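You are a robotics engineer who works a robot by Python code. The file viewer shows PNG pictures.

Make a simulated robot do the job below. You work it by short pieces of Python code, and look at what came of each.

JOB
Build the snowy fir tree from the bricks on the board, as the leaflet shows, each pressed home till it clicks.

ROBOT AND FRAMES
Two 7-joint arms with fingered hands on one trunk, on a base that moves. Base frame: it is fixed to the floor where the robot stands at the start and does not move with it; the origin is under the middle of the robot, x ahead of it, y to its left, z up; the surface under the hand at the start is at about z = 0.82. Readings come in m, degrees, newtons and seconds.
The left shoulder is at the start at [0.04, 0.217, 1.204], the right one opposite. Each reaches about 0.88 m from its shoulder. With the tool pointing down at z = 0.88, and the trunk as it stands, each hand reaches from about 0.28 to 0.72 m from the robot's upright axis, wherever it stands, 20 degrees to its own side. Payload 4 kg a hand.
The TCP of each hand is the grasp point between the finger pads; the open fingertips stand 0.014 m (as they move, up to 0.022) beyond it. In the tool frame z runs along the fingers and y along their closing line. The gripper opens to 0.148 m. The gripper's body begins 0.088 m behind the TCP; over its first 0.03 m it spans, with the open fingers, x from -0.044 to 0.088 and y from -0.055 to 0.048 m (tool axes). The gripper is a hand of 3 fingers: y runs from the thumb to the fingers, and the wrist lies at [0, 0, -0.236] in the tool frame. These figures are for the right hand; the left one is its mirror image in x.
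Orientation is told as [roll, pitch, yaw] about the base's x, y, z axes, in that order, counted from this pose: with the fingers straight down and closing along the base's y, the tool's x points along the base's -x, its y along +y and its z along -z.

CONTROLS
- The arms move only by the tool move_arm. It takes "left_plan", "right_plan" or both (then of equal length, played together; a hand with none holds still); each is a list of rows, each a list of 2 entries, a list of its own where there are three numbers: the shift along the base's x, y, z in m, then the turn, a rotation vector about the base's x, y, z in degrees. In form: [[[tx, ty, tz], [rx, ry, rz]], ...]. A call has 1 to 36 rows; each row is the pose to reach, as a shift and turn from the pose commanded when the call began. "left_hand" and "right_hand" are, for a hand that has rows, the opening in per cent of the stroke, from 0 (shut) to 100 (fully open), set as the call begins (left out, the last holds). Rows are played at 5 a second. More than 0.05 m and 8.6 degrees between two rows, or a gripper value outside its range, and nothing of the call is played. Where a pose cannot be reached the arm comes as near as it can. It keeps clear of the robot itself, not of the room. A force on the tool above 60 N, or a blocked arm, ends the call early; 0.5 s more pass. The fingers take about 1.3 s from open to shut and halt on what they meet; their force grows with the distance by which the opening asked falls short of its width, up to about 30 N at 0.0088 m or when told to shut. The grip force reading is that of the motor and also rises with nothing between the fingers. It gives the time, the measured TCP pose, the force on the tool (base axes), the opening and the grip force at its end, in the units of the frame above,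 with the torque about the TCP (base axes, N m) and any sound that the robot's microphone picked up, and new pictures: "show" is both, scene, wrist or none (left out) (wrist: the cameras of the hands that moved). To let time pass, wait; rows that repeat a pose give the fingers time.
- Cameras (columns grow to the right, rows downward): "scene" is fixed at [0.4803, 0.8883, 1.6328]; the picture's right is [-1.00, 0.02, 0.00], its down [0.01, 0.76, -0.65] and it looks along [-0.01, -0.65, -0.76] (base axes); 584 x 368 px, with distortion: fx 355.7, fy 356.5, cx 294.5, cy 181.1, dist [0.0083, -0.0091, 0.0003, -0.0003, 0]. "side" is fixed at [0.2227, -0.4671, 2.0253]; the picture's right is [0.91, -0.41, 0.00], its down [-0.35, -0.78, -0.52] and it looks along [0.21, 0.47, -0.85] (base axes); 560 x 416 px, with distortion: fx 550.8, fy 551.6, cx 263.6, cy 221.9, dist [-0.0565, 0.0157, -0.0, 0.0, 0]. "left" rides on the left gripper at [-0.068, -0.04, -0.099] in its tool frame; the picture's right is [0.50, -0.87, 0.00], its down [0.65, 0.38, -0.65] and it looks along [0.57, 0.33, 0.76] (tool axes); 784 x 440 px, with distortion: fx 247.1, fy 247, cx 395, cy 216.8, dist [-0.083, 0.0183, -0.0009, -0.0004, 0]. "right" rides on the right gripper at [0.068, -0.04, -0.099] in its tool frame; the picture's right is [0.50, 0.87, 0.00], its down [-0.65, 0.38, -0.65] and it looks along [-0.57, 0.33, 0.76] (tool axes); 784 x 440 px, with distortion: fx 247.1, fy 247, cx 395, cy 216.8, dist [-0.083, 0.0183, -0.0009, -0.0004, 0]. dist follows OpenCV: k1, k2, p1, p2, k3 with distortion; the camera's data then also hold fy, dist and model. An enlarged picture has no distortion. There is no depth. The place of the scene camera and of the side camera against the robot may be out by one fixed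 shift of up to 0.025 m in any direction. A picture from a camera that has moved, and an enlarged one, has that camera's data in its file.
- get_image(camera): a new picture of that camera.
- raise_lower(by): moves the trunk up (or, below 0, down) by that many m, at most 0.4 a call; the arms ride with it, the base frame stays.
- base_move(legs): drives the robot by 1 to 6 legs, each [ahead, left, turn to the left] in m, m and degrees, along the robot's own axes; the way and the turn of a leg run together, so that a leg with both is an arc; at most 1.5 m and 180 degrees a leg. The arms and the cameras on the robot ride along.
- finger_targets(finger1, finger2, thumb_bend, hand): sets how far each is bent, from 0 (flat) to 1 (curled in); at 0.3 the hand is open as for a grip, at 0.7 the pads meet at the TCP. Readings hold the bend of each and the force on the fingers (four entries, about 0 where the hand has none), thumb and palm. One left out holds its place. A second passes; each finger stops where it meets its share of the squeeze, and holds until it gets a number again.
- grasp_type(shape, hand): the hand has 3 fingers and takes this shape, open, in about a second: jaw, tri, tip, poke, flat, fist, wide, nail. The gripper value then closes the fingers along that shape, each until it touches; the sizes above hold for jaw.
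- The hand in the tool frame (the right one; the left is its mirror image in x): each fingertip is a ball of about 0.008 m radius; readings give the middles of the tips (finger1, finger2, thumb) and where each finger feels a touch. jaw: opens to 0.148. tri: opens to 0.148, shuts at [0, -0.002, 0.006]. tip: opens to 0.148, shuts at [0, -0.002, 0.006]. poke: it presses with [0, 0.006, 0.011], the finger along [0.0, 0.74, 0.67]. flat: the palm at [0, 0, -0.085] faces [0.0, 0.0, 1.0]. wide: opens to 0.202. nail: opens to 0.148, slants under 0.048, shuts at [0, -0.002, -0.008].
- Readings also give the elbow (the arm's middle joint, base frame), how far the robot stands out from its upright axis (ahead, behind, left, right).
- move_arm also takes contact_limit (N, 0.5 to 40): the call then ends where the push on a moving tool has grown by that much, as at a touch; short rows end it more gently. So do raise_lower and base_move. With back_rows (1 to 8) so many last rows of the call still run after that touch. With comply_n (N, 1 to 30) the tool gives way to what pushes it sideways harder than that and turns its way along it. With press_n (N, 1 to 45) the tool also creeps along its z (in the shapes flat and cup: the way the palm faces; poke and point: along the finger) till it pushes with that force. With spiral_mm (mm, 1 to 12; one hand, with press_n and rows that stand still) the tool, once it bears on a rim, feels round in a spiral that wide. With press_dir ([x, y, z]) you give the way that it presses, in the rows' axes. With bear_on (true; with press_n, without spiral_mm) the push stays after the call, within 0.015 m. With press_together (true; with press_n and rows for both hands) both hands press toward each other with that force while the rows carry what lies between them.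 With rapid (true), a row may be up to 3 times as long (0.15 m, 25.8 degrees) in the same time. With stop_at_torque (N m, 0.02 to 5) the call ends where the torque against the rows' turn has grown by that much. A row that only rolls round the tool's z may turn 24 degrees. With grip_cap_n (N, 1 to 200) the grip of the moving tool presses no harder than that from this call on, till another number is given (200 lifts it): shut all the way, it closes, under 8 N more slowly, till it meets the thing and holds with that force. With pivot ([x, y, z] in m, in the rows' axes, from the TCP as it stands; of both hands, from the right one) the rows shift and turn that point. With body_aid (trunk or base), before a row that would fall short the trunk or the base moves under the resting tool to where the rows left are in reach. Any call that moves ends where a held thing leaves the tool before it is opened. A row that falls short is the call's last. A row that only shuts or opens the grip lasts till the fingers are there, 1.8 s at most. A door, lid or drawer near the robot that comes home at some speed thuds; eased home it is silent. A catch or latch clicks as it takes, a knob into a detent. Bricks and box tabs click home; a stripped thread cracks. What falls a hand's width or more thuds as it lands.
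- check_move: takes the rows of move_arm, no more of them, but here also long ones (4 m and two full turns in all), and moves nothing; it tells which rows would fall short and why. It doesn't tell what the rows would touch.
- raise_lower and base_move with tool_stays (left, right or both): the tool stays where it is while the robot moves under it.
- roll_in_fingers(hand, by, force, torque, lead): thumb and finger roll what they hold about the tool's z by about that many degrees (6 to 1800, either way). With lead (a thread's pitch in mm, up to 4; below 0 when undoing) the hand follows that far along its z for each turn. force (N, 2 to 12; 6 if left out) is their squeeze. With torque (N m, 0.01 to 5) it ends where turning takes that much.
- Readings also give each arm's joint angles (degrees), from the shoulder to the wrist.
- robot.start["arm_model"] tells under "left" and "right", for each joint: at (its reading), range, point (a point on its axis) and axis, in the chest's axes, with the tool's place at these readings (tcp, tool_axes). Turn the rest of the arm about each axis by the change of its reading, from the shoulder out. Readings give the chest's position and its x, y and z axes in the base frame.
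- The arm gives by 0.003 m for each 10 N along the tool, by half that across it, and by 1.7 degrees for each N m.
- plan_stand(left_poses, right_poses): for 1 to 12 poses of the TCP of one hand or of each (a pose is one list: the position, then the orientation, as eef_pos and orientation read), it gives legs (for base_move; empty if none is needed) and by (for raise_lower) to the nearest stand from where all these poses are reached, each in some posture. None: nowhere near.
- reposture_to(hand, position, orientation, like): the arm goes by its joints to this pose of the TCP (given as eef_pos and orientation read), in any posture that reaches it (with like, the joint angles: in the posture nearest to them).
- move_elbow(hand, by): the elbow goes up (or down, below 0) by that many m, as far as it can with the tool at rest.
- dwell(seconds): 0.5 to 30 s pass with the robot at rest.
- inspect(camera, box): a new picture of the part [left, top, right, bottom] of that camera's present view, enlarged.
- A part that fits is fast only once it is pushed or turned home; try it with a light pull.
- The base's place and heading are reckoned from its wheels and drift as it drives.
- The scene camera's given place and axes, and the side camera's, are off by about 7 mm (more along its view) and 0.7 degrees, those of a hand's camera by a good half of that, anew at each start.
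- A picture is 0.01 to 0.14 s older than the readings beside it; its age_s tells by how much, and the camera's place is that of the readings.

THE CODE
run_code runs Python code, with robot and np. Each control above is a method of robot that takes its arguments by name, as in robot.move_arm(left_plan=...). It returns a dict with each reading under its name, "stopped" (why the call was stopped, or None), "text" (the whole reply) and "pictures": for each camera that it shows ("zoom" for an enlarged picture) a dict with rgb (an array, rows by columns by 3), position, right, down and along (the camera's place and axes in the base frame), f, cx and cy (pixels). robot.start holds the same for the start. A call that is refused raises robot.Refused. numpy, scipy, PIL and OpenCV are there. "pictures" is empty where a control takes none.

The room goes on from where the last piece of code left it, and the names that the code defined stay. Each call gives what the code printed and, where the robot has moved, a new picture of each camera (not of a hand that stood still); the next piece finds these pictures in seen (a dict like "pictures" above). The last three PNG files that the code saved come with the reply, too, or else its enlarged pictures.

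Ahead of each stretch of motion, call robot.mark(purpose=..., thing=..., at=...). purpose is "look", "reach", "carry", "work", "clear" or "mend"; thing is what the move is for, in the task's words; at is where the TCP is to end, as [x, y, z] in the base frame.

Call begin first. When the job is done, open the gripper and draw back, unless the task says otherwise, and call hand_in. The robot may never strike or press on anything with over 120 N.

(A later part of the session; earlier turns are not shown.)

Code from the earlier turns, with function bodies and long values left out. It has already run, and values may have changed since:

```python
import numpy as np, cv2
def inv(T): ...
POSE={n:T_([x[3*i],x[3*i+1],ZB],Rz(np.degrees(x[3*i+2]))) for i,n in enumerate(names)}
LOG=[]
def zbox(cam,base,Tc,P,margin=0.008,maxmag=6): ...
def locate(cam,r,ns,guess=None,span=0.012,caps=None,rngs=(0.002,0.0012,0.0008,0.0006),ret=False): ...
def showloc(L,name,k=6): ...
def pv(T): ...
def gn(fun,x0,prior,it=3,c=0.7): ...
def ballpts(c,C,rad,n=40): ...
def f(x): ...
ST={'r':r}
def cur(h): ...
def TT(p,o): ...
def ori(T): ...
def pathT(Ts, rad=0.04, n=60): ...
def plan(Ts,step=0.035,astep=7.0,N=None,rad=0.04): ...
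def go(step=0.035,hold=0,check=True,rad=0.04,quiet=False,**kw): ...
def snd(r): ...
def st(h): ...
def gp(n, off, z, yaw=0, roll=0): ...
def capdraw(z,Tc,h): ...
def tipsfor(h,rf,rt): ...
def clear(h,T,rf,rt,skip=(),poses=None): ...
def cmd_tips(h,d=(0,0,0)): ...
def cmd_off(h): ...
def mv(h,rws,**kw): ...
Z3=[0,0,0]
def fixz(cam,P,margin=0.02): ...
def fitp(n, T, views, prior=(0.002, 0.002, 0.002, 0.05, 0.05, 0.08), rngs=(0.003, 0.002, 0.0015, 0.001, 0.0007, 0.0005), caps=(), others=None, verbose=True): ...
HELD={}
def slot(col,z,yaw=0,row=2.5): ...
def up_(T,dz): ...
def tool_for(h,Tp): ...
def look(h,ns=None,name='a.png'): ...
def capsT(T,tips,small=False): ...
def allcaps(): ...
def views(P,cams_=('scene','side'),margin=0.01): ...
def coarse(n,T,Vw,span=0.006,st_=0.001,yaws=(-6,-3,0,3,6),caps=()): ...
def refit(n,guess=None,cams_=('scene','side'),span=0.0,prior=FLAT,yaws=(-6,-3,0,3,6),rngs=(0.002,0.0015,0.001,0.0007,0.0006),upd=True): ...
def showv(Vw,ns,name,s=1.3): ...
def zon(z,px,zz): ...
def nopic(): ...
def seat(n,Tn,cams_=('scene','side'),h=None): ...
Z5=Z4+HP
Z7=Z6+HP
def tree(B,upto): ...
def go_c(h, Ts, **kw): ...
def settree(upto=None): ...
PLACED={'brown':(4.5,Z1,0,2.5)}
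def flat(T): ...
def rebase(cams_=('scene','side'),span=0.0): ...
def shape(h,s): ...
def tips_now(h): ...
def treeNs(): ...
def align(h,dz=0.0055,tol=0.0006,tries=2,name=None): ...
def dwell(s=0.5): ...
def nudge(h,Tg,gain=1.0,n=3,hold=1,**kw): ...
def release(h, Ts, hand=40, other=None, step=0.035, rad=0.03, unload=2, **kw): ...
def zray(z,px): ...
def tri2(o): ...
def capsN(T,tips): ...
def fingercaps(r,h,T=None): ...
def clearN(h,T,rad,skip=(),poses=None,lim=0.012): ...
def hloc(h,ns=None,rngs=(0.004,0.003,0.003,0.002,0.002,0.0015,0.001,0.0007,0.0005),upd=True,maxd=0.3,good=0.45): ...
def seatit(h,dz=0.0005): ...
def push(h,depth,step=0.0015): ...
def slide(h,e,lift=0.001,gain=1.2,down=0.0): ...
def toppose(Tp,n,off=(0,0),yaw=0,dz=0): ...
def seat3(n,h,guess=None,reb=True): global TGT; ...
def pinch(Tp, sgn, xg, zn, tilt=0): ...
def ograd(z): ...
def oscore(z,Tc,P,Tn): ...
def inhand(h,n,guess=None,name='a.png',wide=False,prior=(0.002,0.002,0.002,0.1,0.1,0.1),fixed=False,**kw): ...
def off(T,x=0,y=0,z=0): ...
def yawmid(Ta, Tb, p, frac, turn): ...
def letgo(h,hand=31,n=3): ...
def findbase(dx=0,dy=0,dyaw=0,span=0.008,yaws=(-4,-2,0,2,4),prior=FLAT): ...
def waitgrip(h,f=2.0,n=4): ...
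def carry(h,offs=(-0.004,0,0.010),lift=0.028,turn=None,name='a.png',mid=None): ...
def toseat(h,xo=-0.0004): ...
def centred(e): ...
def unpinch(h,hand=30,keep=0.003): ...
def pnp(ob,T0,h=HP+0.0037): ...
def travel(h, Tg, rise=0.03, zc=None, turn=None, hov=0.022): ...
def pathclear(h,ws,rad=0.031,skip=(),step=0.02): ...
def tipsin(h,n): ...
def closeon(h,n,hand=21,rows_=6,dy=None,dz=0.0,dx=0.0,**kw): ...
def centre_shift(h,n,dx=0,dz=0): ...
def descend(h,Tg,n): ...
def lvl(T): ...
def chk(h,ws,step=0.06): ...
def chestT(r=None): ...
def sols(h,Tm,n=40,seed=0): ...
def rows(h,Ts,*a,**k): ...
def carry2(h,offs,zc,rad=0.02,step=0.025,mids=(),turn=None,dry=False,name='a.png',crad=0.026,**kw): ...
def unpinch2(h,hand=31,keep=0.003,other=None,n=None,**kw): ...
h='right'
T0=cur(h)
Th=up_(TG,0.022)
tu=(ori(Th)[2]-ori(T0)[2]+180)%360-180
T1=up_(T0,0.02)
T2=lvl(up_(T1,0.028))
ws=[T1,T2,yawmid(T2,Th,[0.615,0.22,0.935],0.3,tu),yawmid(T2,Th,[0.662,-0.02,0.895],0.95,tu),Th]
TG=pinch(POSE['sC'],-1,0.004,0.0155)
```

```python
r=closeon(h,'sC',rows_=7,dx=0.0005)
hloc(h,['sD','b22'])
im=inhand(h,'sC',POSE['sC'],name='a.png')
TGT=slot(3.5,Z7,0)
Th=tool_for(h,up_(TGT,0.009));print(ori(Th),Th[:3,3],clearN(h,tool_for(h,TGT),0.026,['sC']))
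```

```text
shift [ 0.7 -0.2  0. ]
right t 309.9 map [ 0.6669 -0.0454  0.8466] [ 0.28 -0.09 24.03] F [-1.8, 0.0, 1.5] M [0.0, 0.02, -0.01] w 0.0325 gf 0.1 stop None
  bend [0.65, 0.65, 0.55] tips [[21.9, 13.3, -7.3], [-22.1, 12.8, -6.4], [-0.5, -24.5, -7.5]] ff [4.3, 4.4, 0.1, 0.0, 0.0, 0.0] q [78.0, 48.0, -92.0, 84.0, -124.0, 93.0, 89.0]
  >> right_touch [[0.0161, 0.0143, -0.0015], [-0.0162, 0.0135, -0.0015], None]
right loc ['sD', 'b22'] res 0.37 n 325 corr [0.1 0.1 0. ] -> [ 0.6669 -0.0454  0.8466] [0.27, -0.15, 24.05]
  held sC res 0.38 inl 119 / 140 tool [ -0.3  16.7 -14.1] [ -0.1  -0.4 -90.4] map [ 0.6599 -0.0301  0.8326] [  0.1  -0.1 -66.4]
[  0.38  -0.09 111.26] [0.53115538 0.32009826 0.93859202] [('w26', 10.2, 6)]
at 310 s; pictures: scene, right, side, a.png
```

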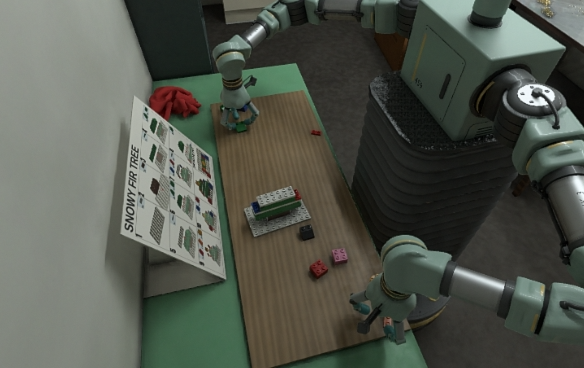

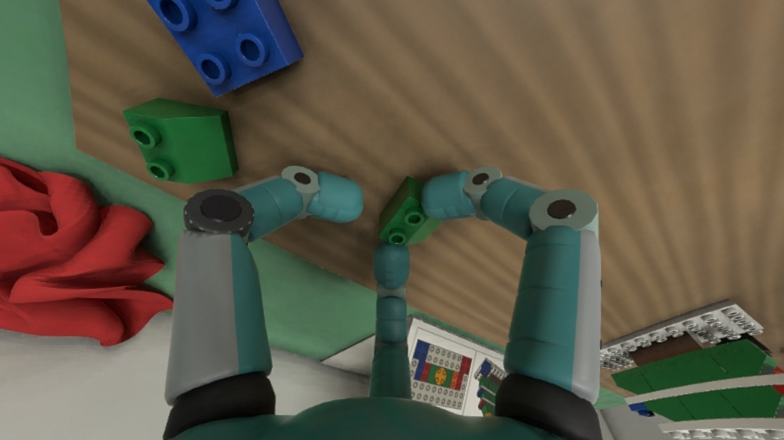

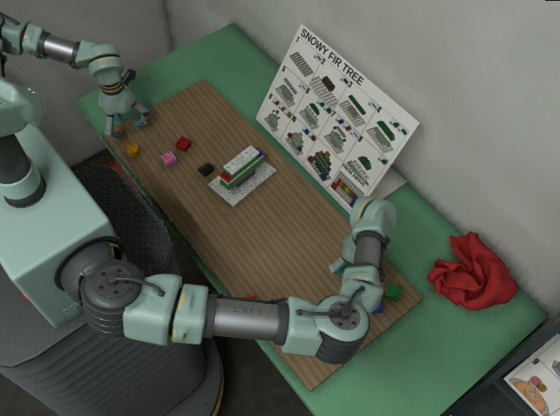

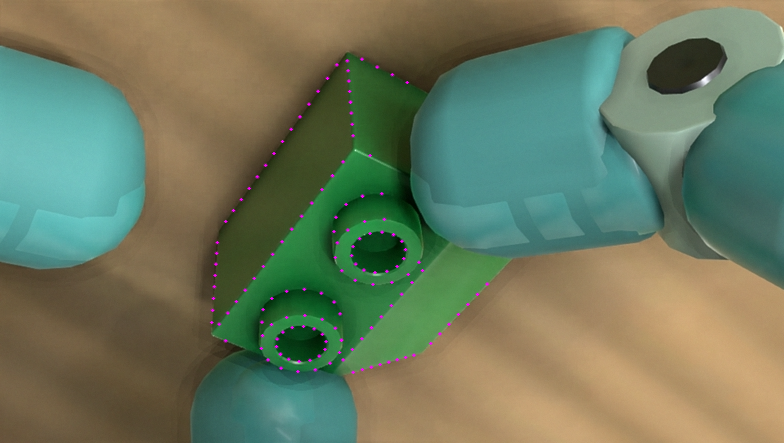

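```python
robot.mark(purpose='carry',thing='green slope brick',at=list(map(float,tool_for(h,TGT)[:3,3])))
L,e=carry2(h,(0,0,0.009),0.885,mids=[([0.60,0.14,0.955],0.55),([0.545,0.285,0.958],0.95)],step=0.035,rad=0.025)
```

```text
path {}
seat [  0.38  -0.09 111.26] [('w26', 10.2, 6)]
right t 313.9 map [0.53   0.3196 0.9381] [  0.06  -0.08 110.85] F [-0.9, -0.6, -1.1] M [-0.02, 0.01, 0.02] w 0.0321 gf 0.0 stop None
  bend [0.65, 0.65, 0.55] tips [[22.5, 11.7, -6.5], [-20.7, 12.8, -8.3], [-0.5, -24.5, -7.5]] ff [12.7, 12.6, 0.0, 0.1, 0.0, 0.0] q [92.0, 3.0, -98.0, 80.0, -117.0, 99.0, 40.0]
  err ([-1.1, -0.5, -0.4], [0.1, -0.31, -0.41])
  >> right_touch [[0.0158, 0.0135, 0.0002], [-0.0151, 0.0137, -0.0009], None]
right loc ['base', 'brown', 'g28', 'g24', 'sB', 'w28', 'g22', 'sF', 'w26', 'b12'] res 0.47 n 1445 corr [ 1.3  2.1 -1.7] -> [0.5313 0.3217 0.9365] [0.13, 0.03, 110.84]
  held sC res 0.34 inl 122 / 143 tool [ -0.8  15.9 -13.7] [  0.4  -0.1 -87.7] map [0.5167 0.3153 0.9228] [ 0.4 -0.  23.1]
  vs target ([1.6, 1.0, 7.3], [0.35, -0.01, 2.25])
at 314 s; pictures: scene, right, side, a.png
```

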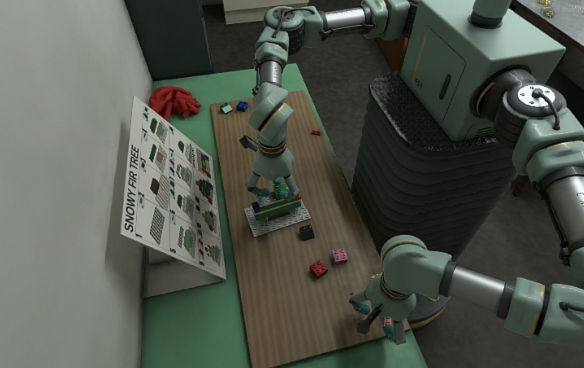

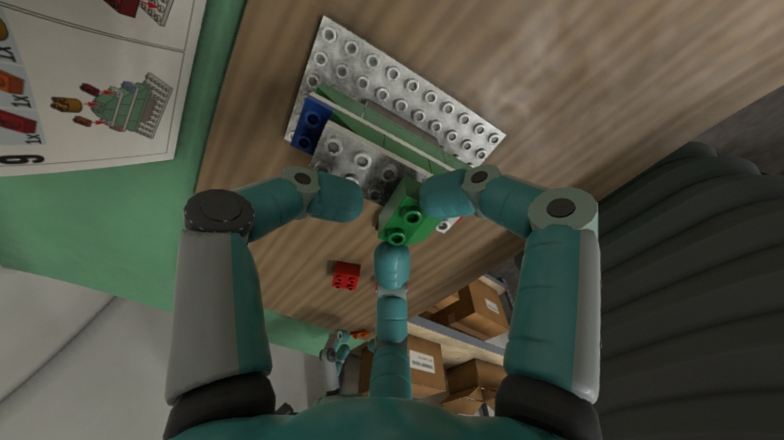

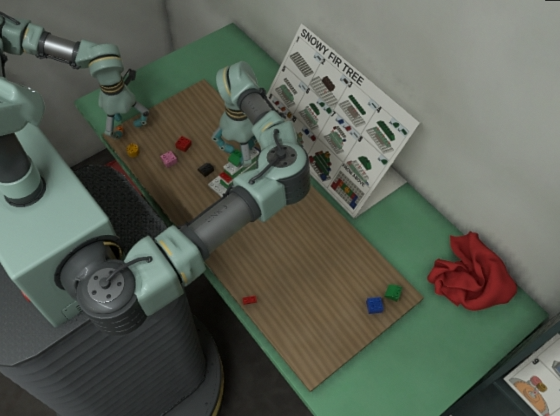

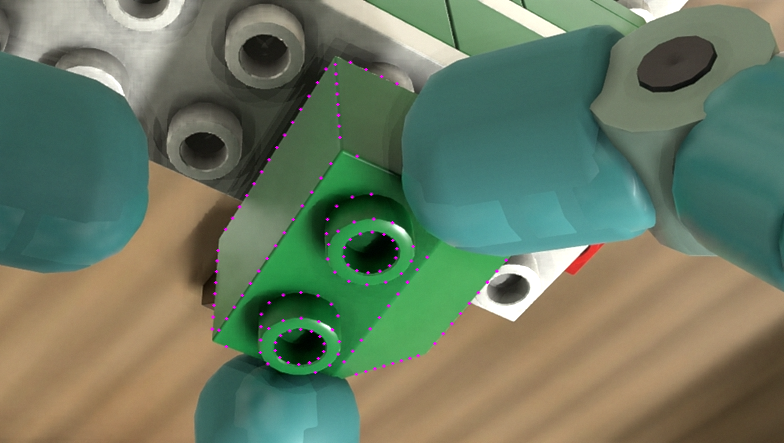

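```python
def lower(h,dz=0.0018):
    a,b=rows(h,[tool_for(h,up_(TGT,dz))])[0];a=np.array(a);b=np.array(b)
    r=mv(h,[(a*[.6,.6,0.08],b*.6),(a*[1,1,.2],b),(a*[1,1,.4],b),(a*[1,1,.72],b),(a,b),(a,b)])
    L,e=look(h,treeNs(),name=None);print(centred(e));return e
e=lower(h);nopic()
```

```text
right t 315.4 map [0.5316 0.3193 0.9323] [  0.33   0.13 108.84] F [-2.3, -0.5, 4.2] M [-0.03, 0.01, 0.05] w 0.0322 gf 0.1 stop None
  bend [0.66, 0.65, 0.55] tips [[22.2, 12.7, -7.7], [-23.0, 12.4, -7.9], [-0.5, -24.5, -7.5]] ff [17.2, 16.5, 0.0, 0.0, 0.0, 0.0] q [92.0, 3.0, -98.0, 80.0, -117.0, 99.0, 42.0]
  >> right_touch [[0.0162, 0.0127, -0.0013], [-0.0165, 0.014, -0.0006], None]
right loc ['base', 'brown', 'g28', 'g24', 'sB', 'w28', 'g22', 'sF', 'w26', 'b12'] res 0.42 n 1434 corr [-0.6  0.1  0.1] -> [0.531  0.3195 0.9323] [0.3, 0.12, 109.01]
  held sC res 0.37 inl 128 / 148 tool [ -0.8  16.1 -13.2] [ -0.6   1.6 -87.9] map [0.5159 0.3134 0.9192] [-0.7  1.9 21.1]
  vs target ([0.2, -0.5, 3.7], [-0.74, 1.92, 0.23])
True
at 315 s; pictures: scene, right, side, n.png
```

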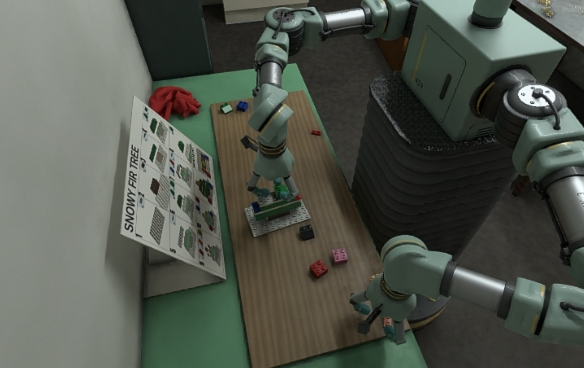

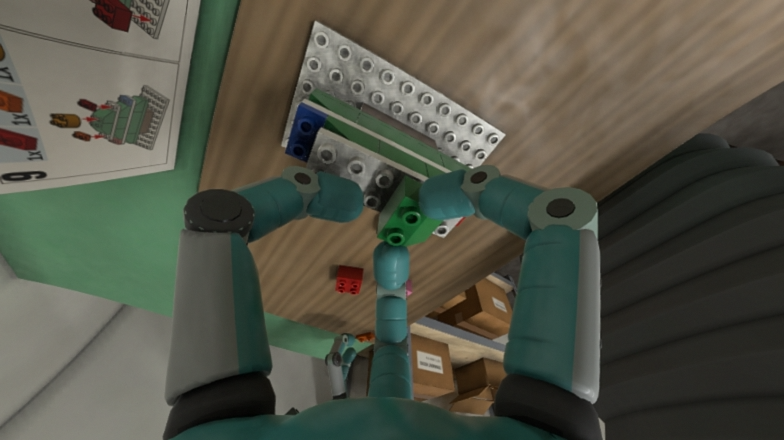

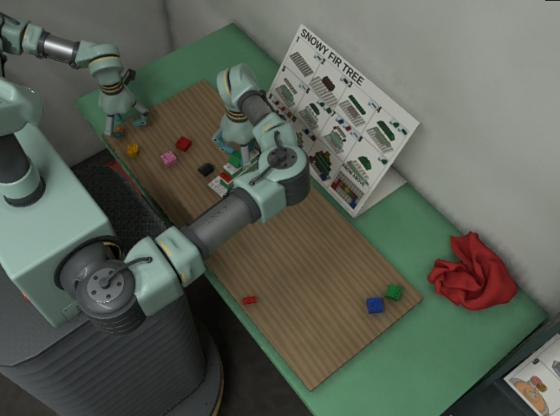

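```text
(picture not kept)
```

```python
robot.mark(purpose='work',thing='green slope brick',at=list(map(float,tool_for(h,TGT)[:3,3])))
def push2(h,depth,n,dxy=(0,0)):
    r=mv(h,[([dxy[0]*min(1,(i+1)/3),dxy[1]*min(1,(i+1)/3),-depth*(i+1)/n],Z3) for i in range(n)]);return r.get('heard')
hd=push2(h,0.0115,10,(-0.0007,0));print(hd)
L,e=look(h,treeNs(),name=None);nopic()
```

```text
right t 317.7 map [0.5297 0.3212 0.9263] [  0.4    0.02 109.01] F [-0.8, -4.4, 16.3] M [-0.08, 0.19, 0.09] w 0.0327 gf 0.1 stop None
  bend [0.66, 0.66, 0.55] tips [[22.2, 12.7, -7.7], [-21.7, 11.9, -9.3], [-0.5, -24.5, -7.5]] ff [26.1, 22.2, 0.0, 0.1, 0.0, 0.0] q [91.0, 3.0, -98.0, 80.0, -118.0, 99.0, 42.0]
  >> right_touch [[0.0164, 0.0133, -0.0013], [-0.0165, 0.0131, -0.0018], None]
  >> heard click
click
right loc ['base', 'brown', 'g28', 'g24', 'sB', 'w28', 'g22', 'sF', 'w26', 'b12'] res 0.39 n 1429 corr [ 0.4 -2.1  1.1] -> [0.5301 0.3191 0.9275] [0.33, -0.01, 109.09]
  held sC res 0.31 inl 127 / 146 tool [ -0.7  15.3 -11.6] [ -0.3  -0.2 -88.4] map [0.5159 0.3134 0.9159] [-0.3  0.2 20.7]
  vs target ([0.2, -0.5, 0.4], [-0.26, 0.17, -0.12])
at 318 s; pictures: scene, right, side, n.png
```

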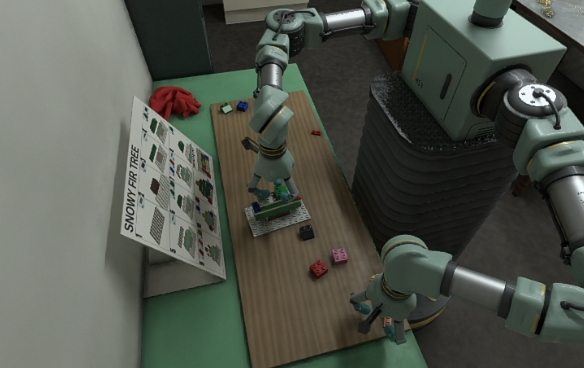

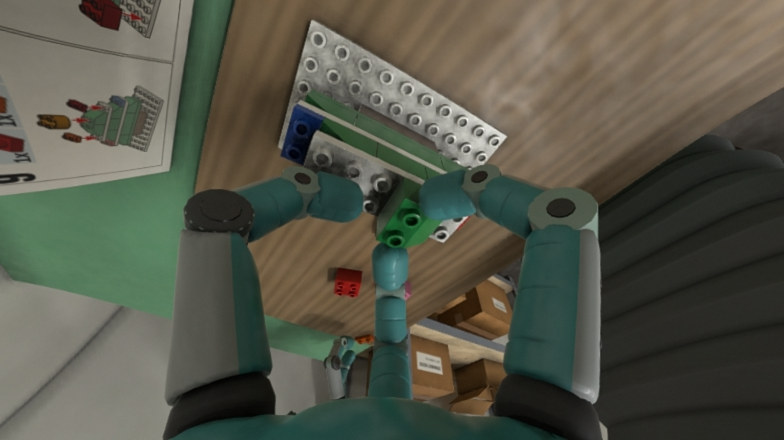

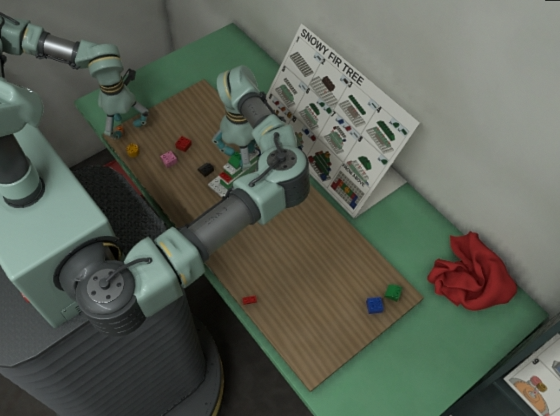

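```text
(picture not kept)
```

```python
PLACED['sC']=(3.5,Z7,0,2.5);settree()
def unpinch2(h,hand=31,keep=0.003,other=None,n=None,**kw):
    o=cmd_off(h).mean(0)/1000;HELD.pop(h,None);f=max(ST['r'][h+'_finger forces'][:2]);F=np.array(ST['r'][h+'_force'])
    d=np.array([F[0]*0.00035,F[1]*0.00035,max(0,-o[2]-keep)]);n=n or int(np.clip(np.ceil(f/8/0.2)-3,3,20));print('cmd off',(o*1e3).round(1),'rows',n)
    P={h+'_plan':[[list(map(float,d*min(1,(i+1)/3))),Z3] for i in range(n)],h+'_hand':hand}
    if other:
        h2,fn,op=other;P[h2+'_plan']=[[list(map(float,a)),list(map(float,b))] for a,b in fn(n)]
        if op is not None: P[h2+'_hand']=op
    r=robot.move_arm(**P,**kw);ST['r']=r;LOG.append(r);st(h);snd(r)
    if other: st(other[0])
    for i in range(6):
        if max(r[h+'_finger forces'])<0.4: break
        r=dwell(0.6);print('  wait',r[h+'_finger forces'],r[h+'_width'])
    return r
robot.mark(purpose='clear',thing='green slope brick',at=list(map(float,cur(h)[:3,3])))
r=unpinch2(h,31,keep=0.0035)
Vw=findbase(dx=-0.003,span=0.006,yaws=(-2,-1,0,1,2));hloc(h,treeNs());tipsin(h,'sC')
TG=pinch(POSE['sD'],1,-0.0005,0.0155);print(ori(TG),clearN(h,TG,0.031,['sD']))
T0=cur(h);Th=up_(TG,0.022);tu=(ori(Th)[2]-ori(T0)[2]+180)%360-180;print(tu)
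T2=lvl(up_(T0,0.032))
ws=[T2,yawmid(T2,Th,[0.60,0.15,0.955],0.35,tu),yawmid(T2,Th,[0.705,-0.105,0.895],0.95,tu),Th]
pathclear(h,ws,0.031,step=0.015)
pl=plan([T0]+ws,0.04,rad=0.02);print(len(pl),robot.check_move(right_plan=rows(h,pl))['text']);nopic()
```

```text
cmd off [ 0.2 -1.5 -6.8] rows 14
right t 321.5 map [0.5297 0.3172 0.9257] [  0.23   0.09 109.09] F [-0.4, 0.2, -0.7] M [0.01, -0.01, 0.0] w 0.0475 gf 0.0 stop None
  bend [0.61, 0.62, 0.5] tips [[27.0, 16.1, -7.4], [-26.7, 16.4, -8.2], [0.3, -31.2, -7.9]] ff [0.0, 0.1, 0.0, 0.0, 0.0, 0.0] q [91.0, 3.0, -98.0, 81.0, -118.0, 98.0, 43.0]
base fit res 0.18 n 1261 d [-0.1  0.2 -0. ] [-0.  -0.   0.2] sd [0.07 0.07 0.  ]
    [0.5256 0.3178 0.8324] [-0.   -0.   19.09]
right loc ['base', 'brown', 'g28', 'g24', 'sB', 'w28', 'g22', 'sF', 'w26', 'b12', 'sC'] res 0.4 n 1607 corr [-0.3  1.  -2.2] -> [0.5294 0.3181 0.9235] [0.22, 0.16, 108.88]
tips in sC [[3.5, -27.9, 15.4], [3.4, 25.8, 16.1], [50.9, -1.3, 15.7]]
[   0.      0.   -138.99] []
112.13
   [0.529 0.318 0.931] 109 [('sC', 3.1, 3)]
   [0.53  0.317 0.946] 109 [('sC', 11.6, 3)]
20 every row is in reach
right fingertips at the last pose, as now bent (base frame): [[0.738, -0.115, 0.877], [0.698, -0.15, 0.878], [0.687, -0.097, 0.877]]
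at 321 s; pictures: scene, right, side, n.png
```

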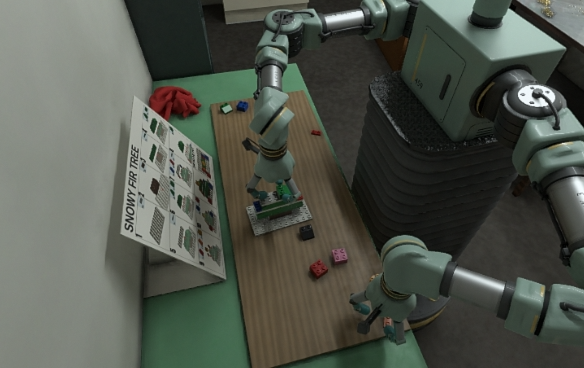

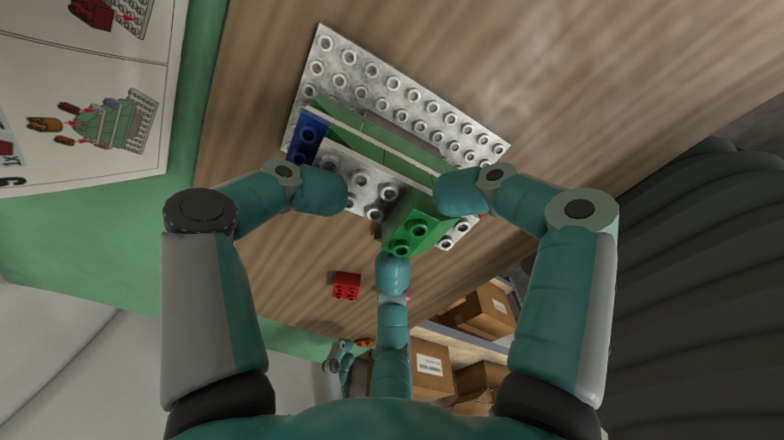

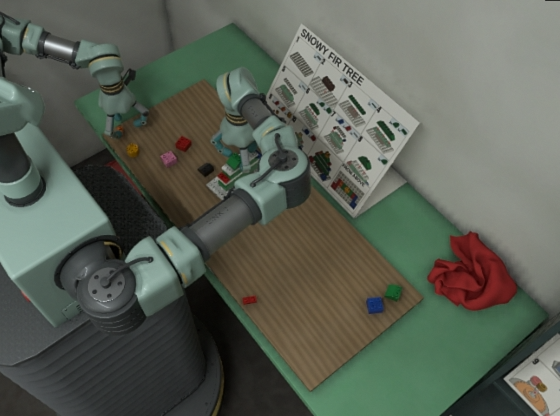

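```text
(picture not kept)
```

```python
T2=lvl(up_(T0,0.042))
ws=[T2,yawmid(T2,Th,[0.60,0.15,0.96],0.35,tu),yawmid(T2,Th,[0.705,-0.105,0.895],0.95,tu),Th]
robot.mark(purpose='reach',thing='green slope brick',at=list(map(float,TG[:3,3])))
r=go(right=ws,step=0.035,rad=0.018)
rebase();hloc(h,['sD','b22']);refit('sD',cams_=('scene','side','right'))
TG=pinch(POSE['sD'],1,-0.0005,0.0155);print(pv(inv(TG)@cur(h)));tipsin(h,'sD');nopic()
```

```text
right t 326.8 map [ 0.711  -0.1208  0.868 ] [  -0.22    0.05 -139.12] F [0.2, -1.2, 0.4] M [0.01, 0.03, 0.01] w 0.0473 gf 0.1 stop None
  bend [0.61, 0.62, 0.5] tips [[27.0, 16.1, -7.4], [-26.7, 16.4, -8.2], [0.3, -31.2, -7.9]] ff [0.1, 0.0, 0.0, 0.0, 0.0, 0.0] q [94.0, 48.0, -116.0, 69.0, -102.0, 82.0, -121.0]
  err ([0.2, -2.5, -0.9], [0.2, 0.1, -0.13])
base fit res 0.21 n 1671 d [-0.  -0.1 -0. ] [-0. -0.  0.] sd [0.05 0.06 0.  ]
    [0.5257 0.3177 0.8324] [-0.   -0.   19.11]
right loc ['sD', 'b22'] res 0.42 n 362 corr [-0.6  0.5  1.7] -> [ 0.7104 -0.1203  0.8697] [-0.26, 0.0, -139.18]
sD fit res 0.28 n 307 d [ 0. -0.  0.] [ 0.  -0.   0.3] sd [0.06 0.06 0.  ]
    [ 0.7201 -0.129   0.8324] [  0.    -0.   -48.71]
([-1.5, 1.3, -22.8], [0.26, 0.0, 0.47])
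tips in sD [[3.4, 25.4, 44.7], [3.3, -28.3, 45.5], [-44.1, -1.0, 45.4]]
at 327 s; pictures: scene, right, side, n.png
```

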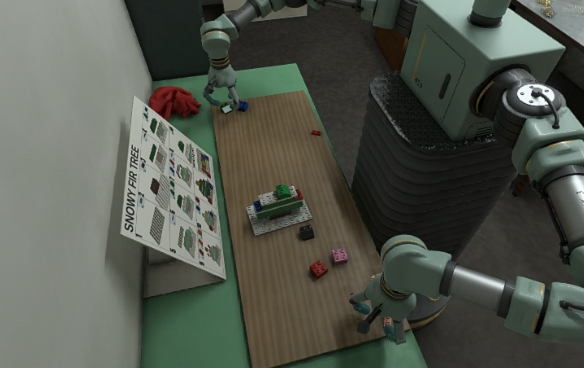

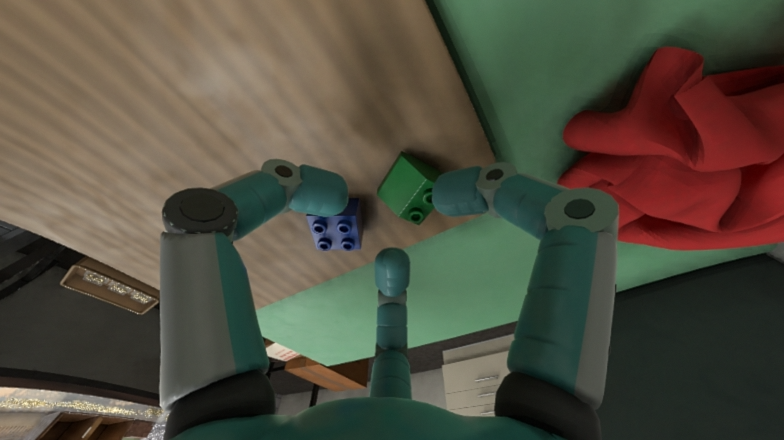

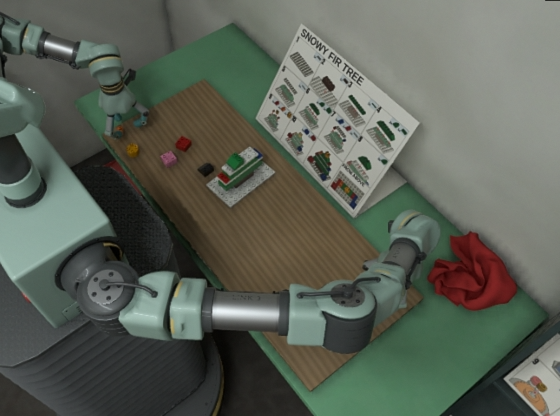

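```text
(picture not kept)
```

```python
r=mv(h,descend(h,TG,7))
hloc(h,['sD','b22']);print(pv(inv(TG)@cur(h)));tipsin(h,'sD');nopic()
```

```text
right t 328.5 map [ 0.7104 -0.1159  0.8464] [  -0.06    0.2  -138.78] F [0.1, 0.1, -0.4] M [-0.03, -0.01, 0.0] w 0.0473 gf 0.0 stop None
  bend [0.61, 0.62, 0.5] tips [[27.0, 16.1, -7.4], [-26.7, 16.4, -8.2], [0.3, -31.2, -7.9]] ff [0.0, 0.0, 0.0, 0.1, 0.0, 0.1] q [90.0, 47.0, -116.0, 68.0, -102.0, 79.0, -120.0]
right loc ['sD', 'b22'] res 0.54 n 409 corr [ 0.3 -1.5 -0.4] -> [ 0.7107 -0.1175  0.846 ] [-0.05, 0.17, -138.74]
([0.6, -0.7, 0.8], [0.05, 0.17, 0.03])
tips in sD [[1.2, 27.5, 21.1], [1.5, -26.2, 21.8], [-46.1, 0.9, 21.6]]
at 328 s; pictures: scene, right, side, n.png
```

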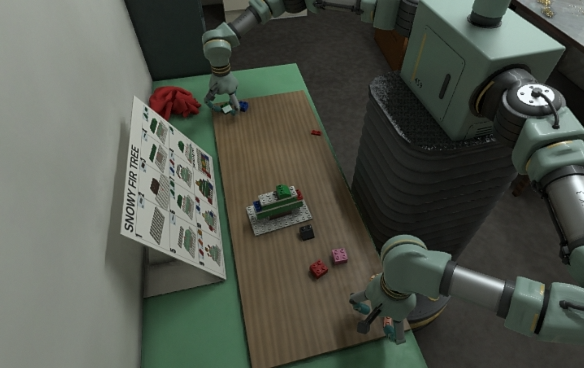

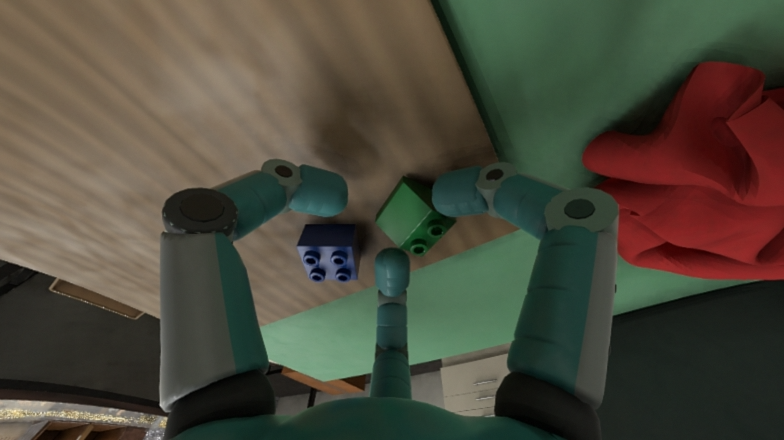

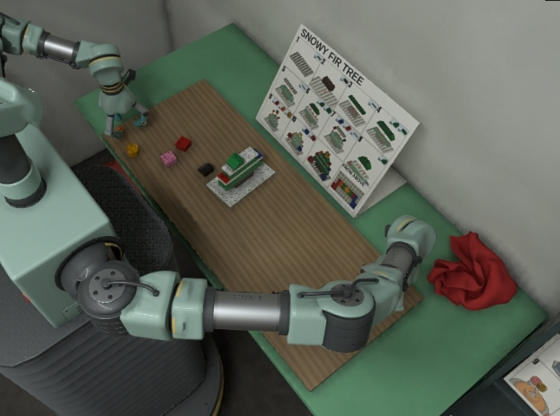

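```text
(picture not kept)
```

```python
r=closeon(h,'sD',rows_=7,dx=0.0008)
hloc(h,['b22'],upd=False)
im=inhand(h,'sD',POSE['sD'],name='a.png')
TGT=slot(5.5,Z7,180)
Th=tool_for(h,off(TGT,-0.005,0,0.009));print(ori(Th),Th[:3,3],clearN(h,tool_for(h,TGT),0.026,['sD']))
```

```text
shift [ 0.  -1.1 -0. ]
right t 330.4 map [ 0.7116 -0.1184  0.847 ] [   0.05    0.17 -138.74] F [-0.3, 0.2, 1.8] M [0.0, -0.02, 0.0] w 0.0328 gf 0.1 stop None
  bend [0.64, 0.65, 0.55] tips [[22.7, 13.7, -6.4], [-21.3, 13.2, -7.2], [-0.8, -24.7, -9.3]] ff [2.9, 3.1, 0.0, 0.0, 0.0, 0.1] q [90.0, 47.0, -116.0, 68.0, -102.0, 79.0, -120.0]
  >> right_touch [[0.0161, 0.0152, -0.001], [-0.0168, 0.0153, -0.0004], None]
right loc ['b22'] res 0.53 n 234 corr [-0.7  0.1 -0.1] -> [ 0.7109 -0.1183  0.8469] [-0.0, 0.13, -138.68]
  held sD res 0.53 inl 92 / 142 tool [ -0.2  14.9 -14.6] [ 0.1  0.4 88.4] map [ 0.7217 -0.1295  0.8324] [  0.3   0.4 -50.3]
[  0.41  -0.1  110.7 ] [0.55952877 0.33007633 0.93904129] [('sC', 10.8, 3)]
at 330 s; pictures: scene, right, side, a.png
```

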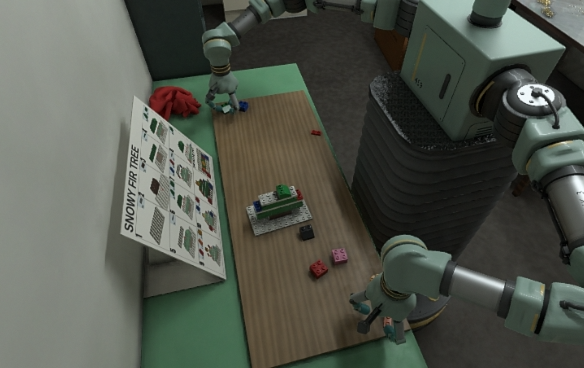

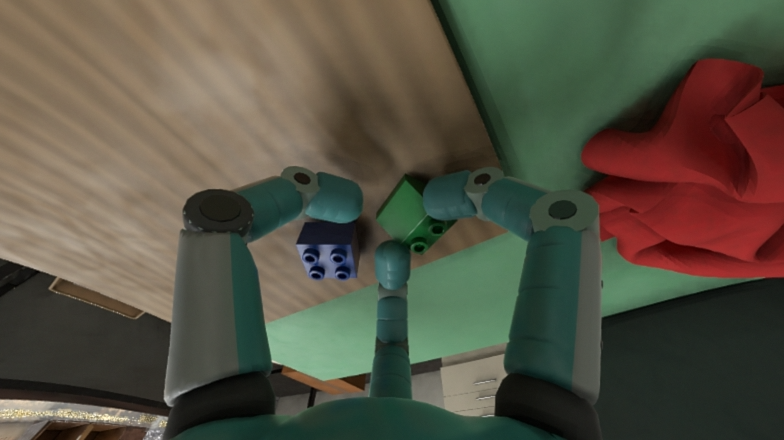

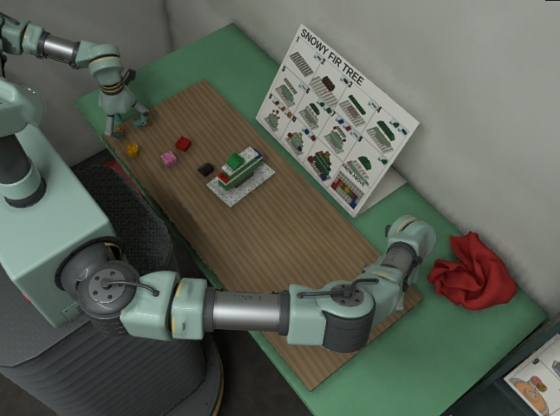

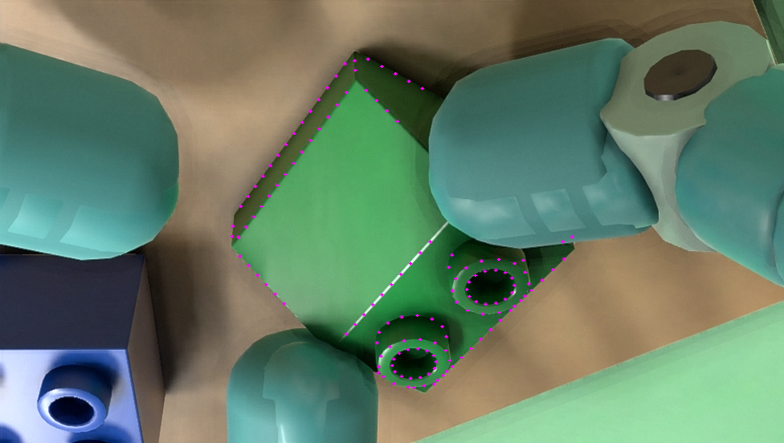

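```python
robot.mark(purpose='carry',thing='green slope brick',at=list(map(float,tool_for(h,TGT)[:3,3])))
tu=(ori(Th)[2]-ori(cur(h))[2]+180)%360-180;print(tu)
mids=[([0.635,0.11,0.955],0.55),([0.562,0.322,0.968],1.0)]
carry2(h,(-0.004,0,0.009),0.89,mids=mids,rad=0.025,dry=True)
L,e=carry2(h,(-0.004,0,0.009),0.89,mids=mids,step=0.035,rad=0.025)
```

```text
-110.56
path {}
seat [  0.41  -0.1  110.7 ] [('sC', 10.8, 3)]
path {}
seat [  0.41  -0.1  110.7 ] [('sC', 10.8, 3)]
right t 336.1 map [0.5582 0.3281 0.9376] [  0.31   0.06 110.66] F [0.1, 0.1, 1.2] M [0.0, 0.03, -0.01] w 0.0323 gf 0.0 stop None
  bend [0.65, 0.65, 0.55] tips [[21.7, 12.0, -8.4], [-21.7, 11.9, -8.1], [0.1, -24.0, -8.3]] ff [15.2, 15.3, 0.0, 0.1, 0.0, 0.0] q [93.0, 0.0, -99.0, 71.0, -114.0, 99.0, 34.0]
  err ([-0.4, -1.6, -1.4], [-0.11, -0.14, -0.03])
  >> right_touch [[0.0161, 0.0139, 0.0005], [-0.0168, 0.014, -0.0003], None]
right loc ['base', 'brown', 'g28', 'g24', 'sB', 'w28', 'sF', 'w26', 'b12', 'sC'] res 0.46 n 1505 corr [-0.1  1.9  0.4] -> [0.558  0.3301 0.938 ] [0.4, -0.01, 110.77]
  held sD res 0.26 inl 124 / 137 tool [ -0.9  13.  -13.5] [ 0.9  0.1 89.7] map [0.5461 0.3246 0.9246] [   0.9   -0.3 -159.5]
  vs target ([-5.6, 0.2, 9.0], [0.87, -0.31, 1.39])
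at 336 s; pictures: scene, right, side, a.png
```

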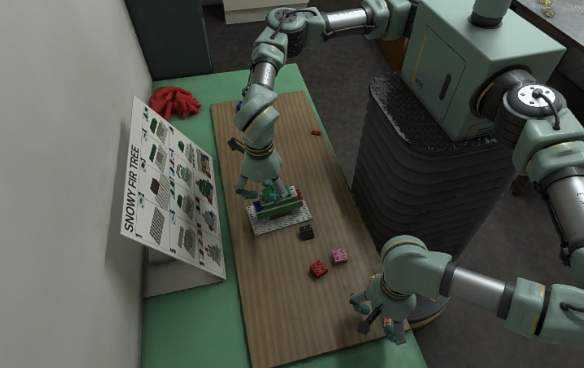

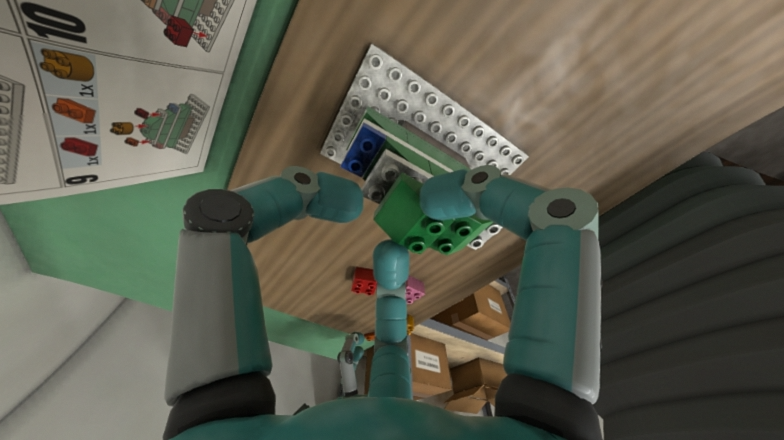

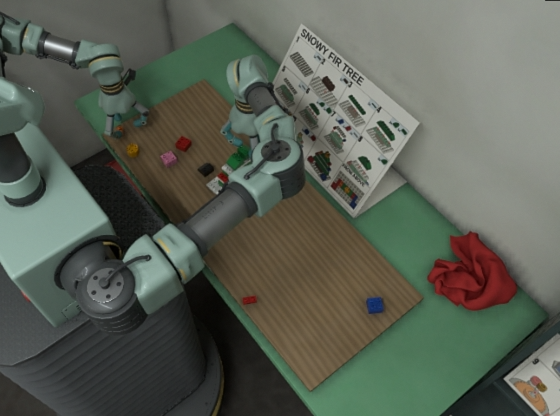

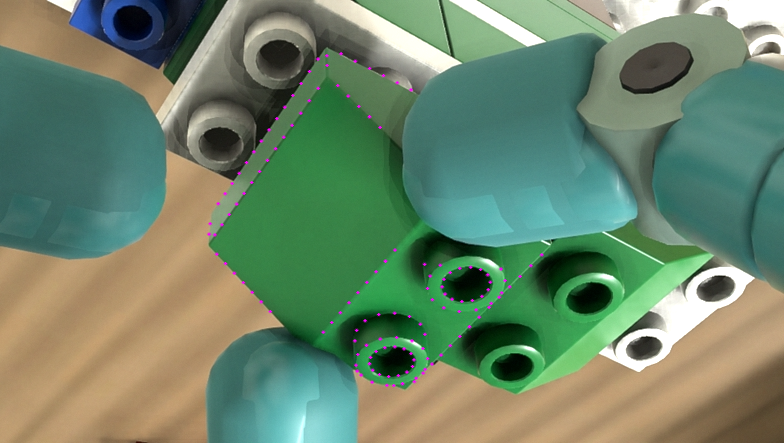

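```python
e=toseat(h,xo=-0.0005);print(centred(e));nopic()
```

```text
nudge [-4.7 -2.  -3.1] [ 0.93 -0.01 -1.39] F [0.1, 0.8, -0.1] ff [17.1, 17.0, 0.0, 0.0, 0.1, 0.0] None None
right loc ['base', 'brown', 'g28', 'g24', 'sB', 'w28', 'sF', 'w26', 'b12', 'sC'] res 0.44 n 1500 corr [ 0.5 -1.1 -1.4] -> [0.554  0.3274 0.9351] [0.01, -0.97, 109.62]
  held sD res 0.24 inl 127 / 136 tool [ -0.7  12.9 -13.4] [ 1.   0.2 88.2] map [0.5421 0.3226 0.9217] [   0.     0.1 -162.2]
  vs target ([-1.1, 0.7, 6.1], [0.04, 0.14, -1.31])
nudge [-1.4  0.6 -4.7] [-0.01  0.14  1.31] F [1.9, -1.0, 4.0] ff [23.8, 22.1, 0.1, 0.0, 0.0, 0.0] None None
right loc ['base', 'brown', 'g28', 'g24', 'sB', 'w28', 'sF', 'w26', 'b12', 'sC'] res 0.42 n 1478 corr [-0.8 -0.9  0.2] -> [0.5525 0.3276 0.9318] [0.64, -1.07, 110.94]
  held sD res 0.19 inl 130 / 137 tool [ -0.7  12.3 -13. ] [ 1.1  1.1 88.3] map [0.5411 0.3227 0.919 ] [   0.1    0.4 -160.8]
  vs target ([-0.2, 0.3, 3.4], [0.06, 0.4, 0.09])
True
at 339 s; pictures: scene, right, side, n.png
```

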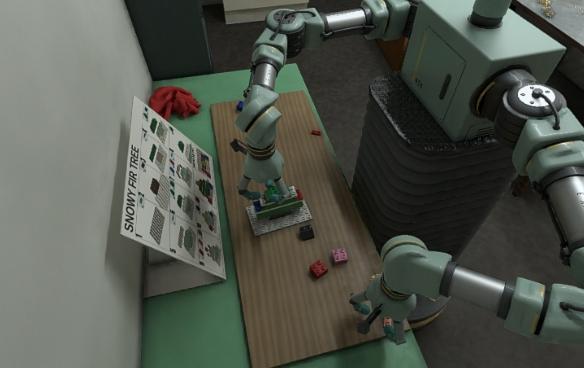

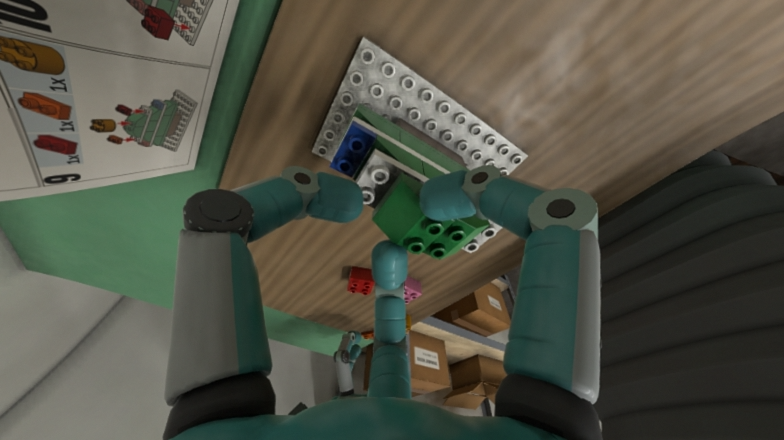

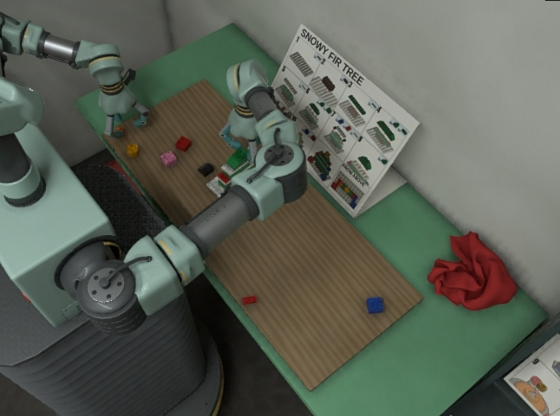

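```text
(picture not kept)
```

```python
robot.mark(purpose='work',thing='green slope brick',at=list(map(float,tool_for(h,TGT)[:3,3])))
hd=push2(h,0.011,8,(0.0006,-0.0004));print(hd)
L,e=look(h,treeNs(),name=None);nopic()
```

```text
right t 341.3 map [0.5506 0.3263 0.9263] [  0.64  -1.37 110.74] F [1.2, -1.0, 18.6] M [-0.16, 0.21, 0.01] w 0.0331 gf 0.1 stop None
  bend [0.66, 0.66, 0.55] tips [[21.7, 12.0, -8.4], [-22.3, 11.6, -9.0], [0.1, -24.0, -8.3]] ff [30.9, 29.8, 0.0, 0.0, 0.1, 0.0] q [91.0, 1.0, -99.0, 72.0, -115.0, 97.0, 35.0]
  >> right_touch [[0.0159, 0.0136, -0.0008], [-0.0156, 0.0132, -0.0018], None]
  >> heard click
click
right loc ['base', 'brown', 'g28', 'g24', 'sB', 'w28', 'sF', 'w26', 'b12', 'sC'] res 0.44 n 1457 corr [1.7 1.8 0.7] -> [0.5523 0.3281 0.927 ] [0.69, -1.26, 110.86]
  held sD res 0.19 inl 132 / 142 tool [ -1.3  12.3 -11.4] [ 1.3  0.3 88.4] map [0.541  0.3227 0.9157] [   0.1   -0.4 -160.7]
  vs target ([-0.1, 0.3, 0.2], [0.06, -0.42, 0.18])
at 341 s; pictures: scene, right, side, n.png
```

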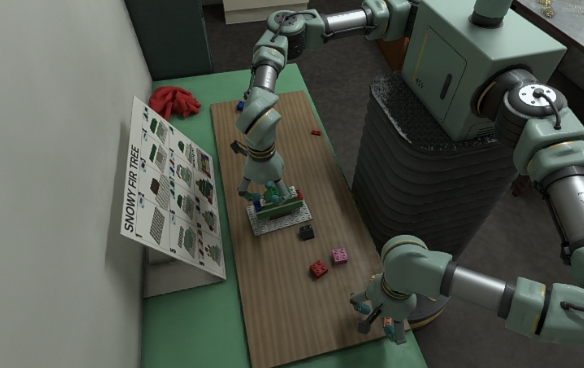

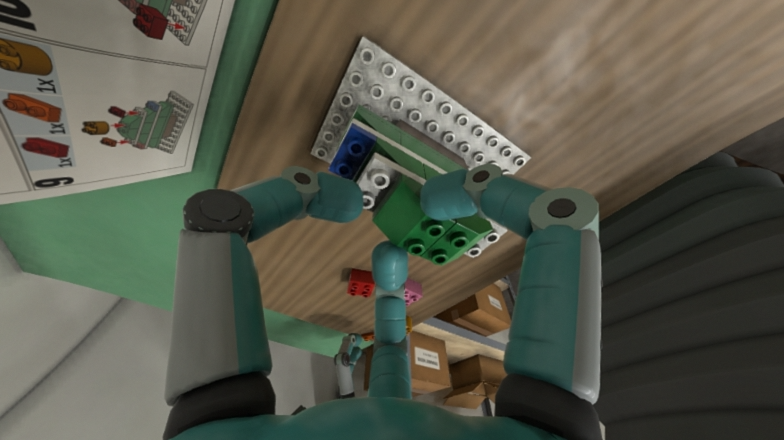

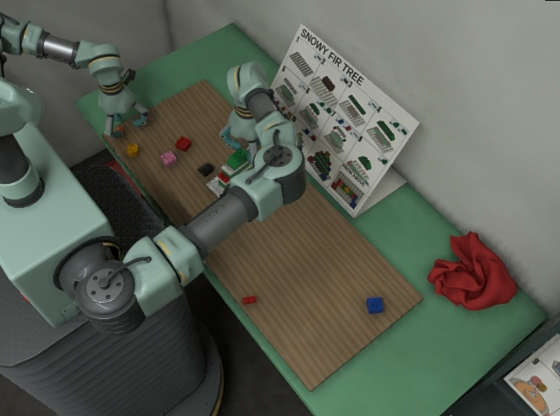

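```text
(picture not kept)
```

```python
PLACED['sD']=(5.5,Z7,180,2.5);settree()
hloc('left',['o12','yel','r22','pink']);refit('o12',cams_=('scene','side','left'));hloc('left',['o12','yel','r22','pink'])
TL=pinch(POSE['o12'],-1,0.0033,0.0038);print(pv(inv(TL)@cur('left')))
robot.mark(purpose='clear',thing='green slope brick',at=list(map(float,cur(h)[:3,3])))
r=unpinch2('right',31,keep=0.0035,other=('left',lambda n:descend('left',TL,n),None))
Vw=findbase(dx=-0.003,span=0.006,yaws=(-2,-1,0,1,2));hloc('right',treeNs());tipsin('right','sD')
hloc('left',['o12','yel','r22','pink']);tipsin('left','o12');print(pv(inv(TL)@cur('left')));nopic()
```

```text
left loc ['o12', 'yel', 'r22', 'pink'] res 0.5 n 668 corr [ 0.8 -1.9 -0.7] -> [0.2974 0.6016 0.8549] [-0.02, 0.18, 74.69]
o12 fit res 0.4 n 221 d [-0. -0.  0.] [ 0. -0. -0.] sd [0.05 0.07 0.  ]
    [0.281  0.6076 0.8324] [  0.    -0.   -15.35]
left loc ['o12', 'yel', 'r22', 'pink'] res 0.49 n 654 corr [-0.1 -0.1 -0.1] -> [0.2973 0.6016 0.8548] [-0.04, 0.19, 74.72]
([1.5, -0.3, -19.6], [0.04, 0.19, -0.07])
cmd off [ 1.6  0.1 -8.4] rows 17
right t 345.3 map [0.5528 0.3283 0.923 ] [  0.39  -0.86 110.86] F [0.0, -0.5, -0.9] M [-0.01, -0.01, -0.01] w 0.0469 gf 0.1 stop None
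  bend [0.62, 0.62, 0.5] tips [[26.7, 14.9, -8.1], [-26.1, 14.7, -8.5], [-0.4, -30.9, -7.3]] ff [0.0, 0.0, 0.1, 0.1, 0.0, 0.0] q [91.0, 2.0, -99.0, 73.0, -115.0, 97.0, 36.0]
left t 345.3 map [0.298  0.6031 0.8325] [ 0.26 -0.31 74.62] F [0.2, 0.1, -0.5] M [0.0, 0.01, 0.03] w 0.0491 gf 0.0 stop None
  bend [0.6, 0.61, 0.49] tips [[-28.2, 15.2, -7.4], [28.3, 15.9, -7.1], [0.1, -32.0, -8.3]] ff [0.0, 0.0, 0.1, 0.0, 0.0, 0.0] q [76.0, 76.0, -100.0, 122.0, -131.0, 86.0, -7.0]
base fit res 0.18 n 1169 d [-0.   0.4 -0. ] [-0.  -0.   0.3] sd [0.07 0.07 0.  ]
    [0.5211 0.3155 0.8324] [-0.   -0.   19.43]
right loc ['base', 'brown', 'g28', 'g24', 'sB', 'w28', 'sF', 'w26', 'b12', 'sC', 'sD'] res 0.47 n 1590 corr [ 0.1 -1.2  0.5] -> [0.5529 0.3271 0.9235] [0.32, -0.98, 110.69]
tips in sD [[-3.6, 26.8, 15.7], [-2.6, -25.9, 17.0], [-48.8, -1.3, 15.1]]
left loc ['o12', 'yel', 'r22', 'pink'] res 0.52 n 687 corr [-0.4  0.6  1.3] -> [0.2976 0.6037 0.8338] [0.16, -0.18, 74.67]
tips in o12 [[1.9, 28.8, 9.0], [1.2, -27.7, 8.5], [49.1, 0.5, 9.7]]
([-0.6, -0.0, 1.3], [-0.16, -0.18, -0.02])
at 345 s; pictures: scene, right, left, side, n.png
```

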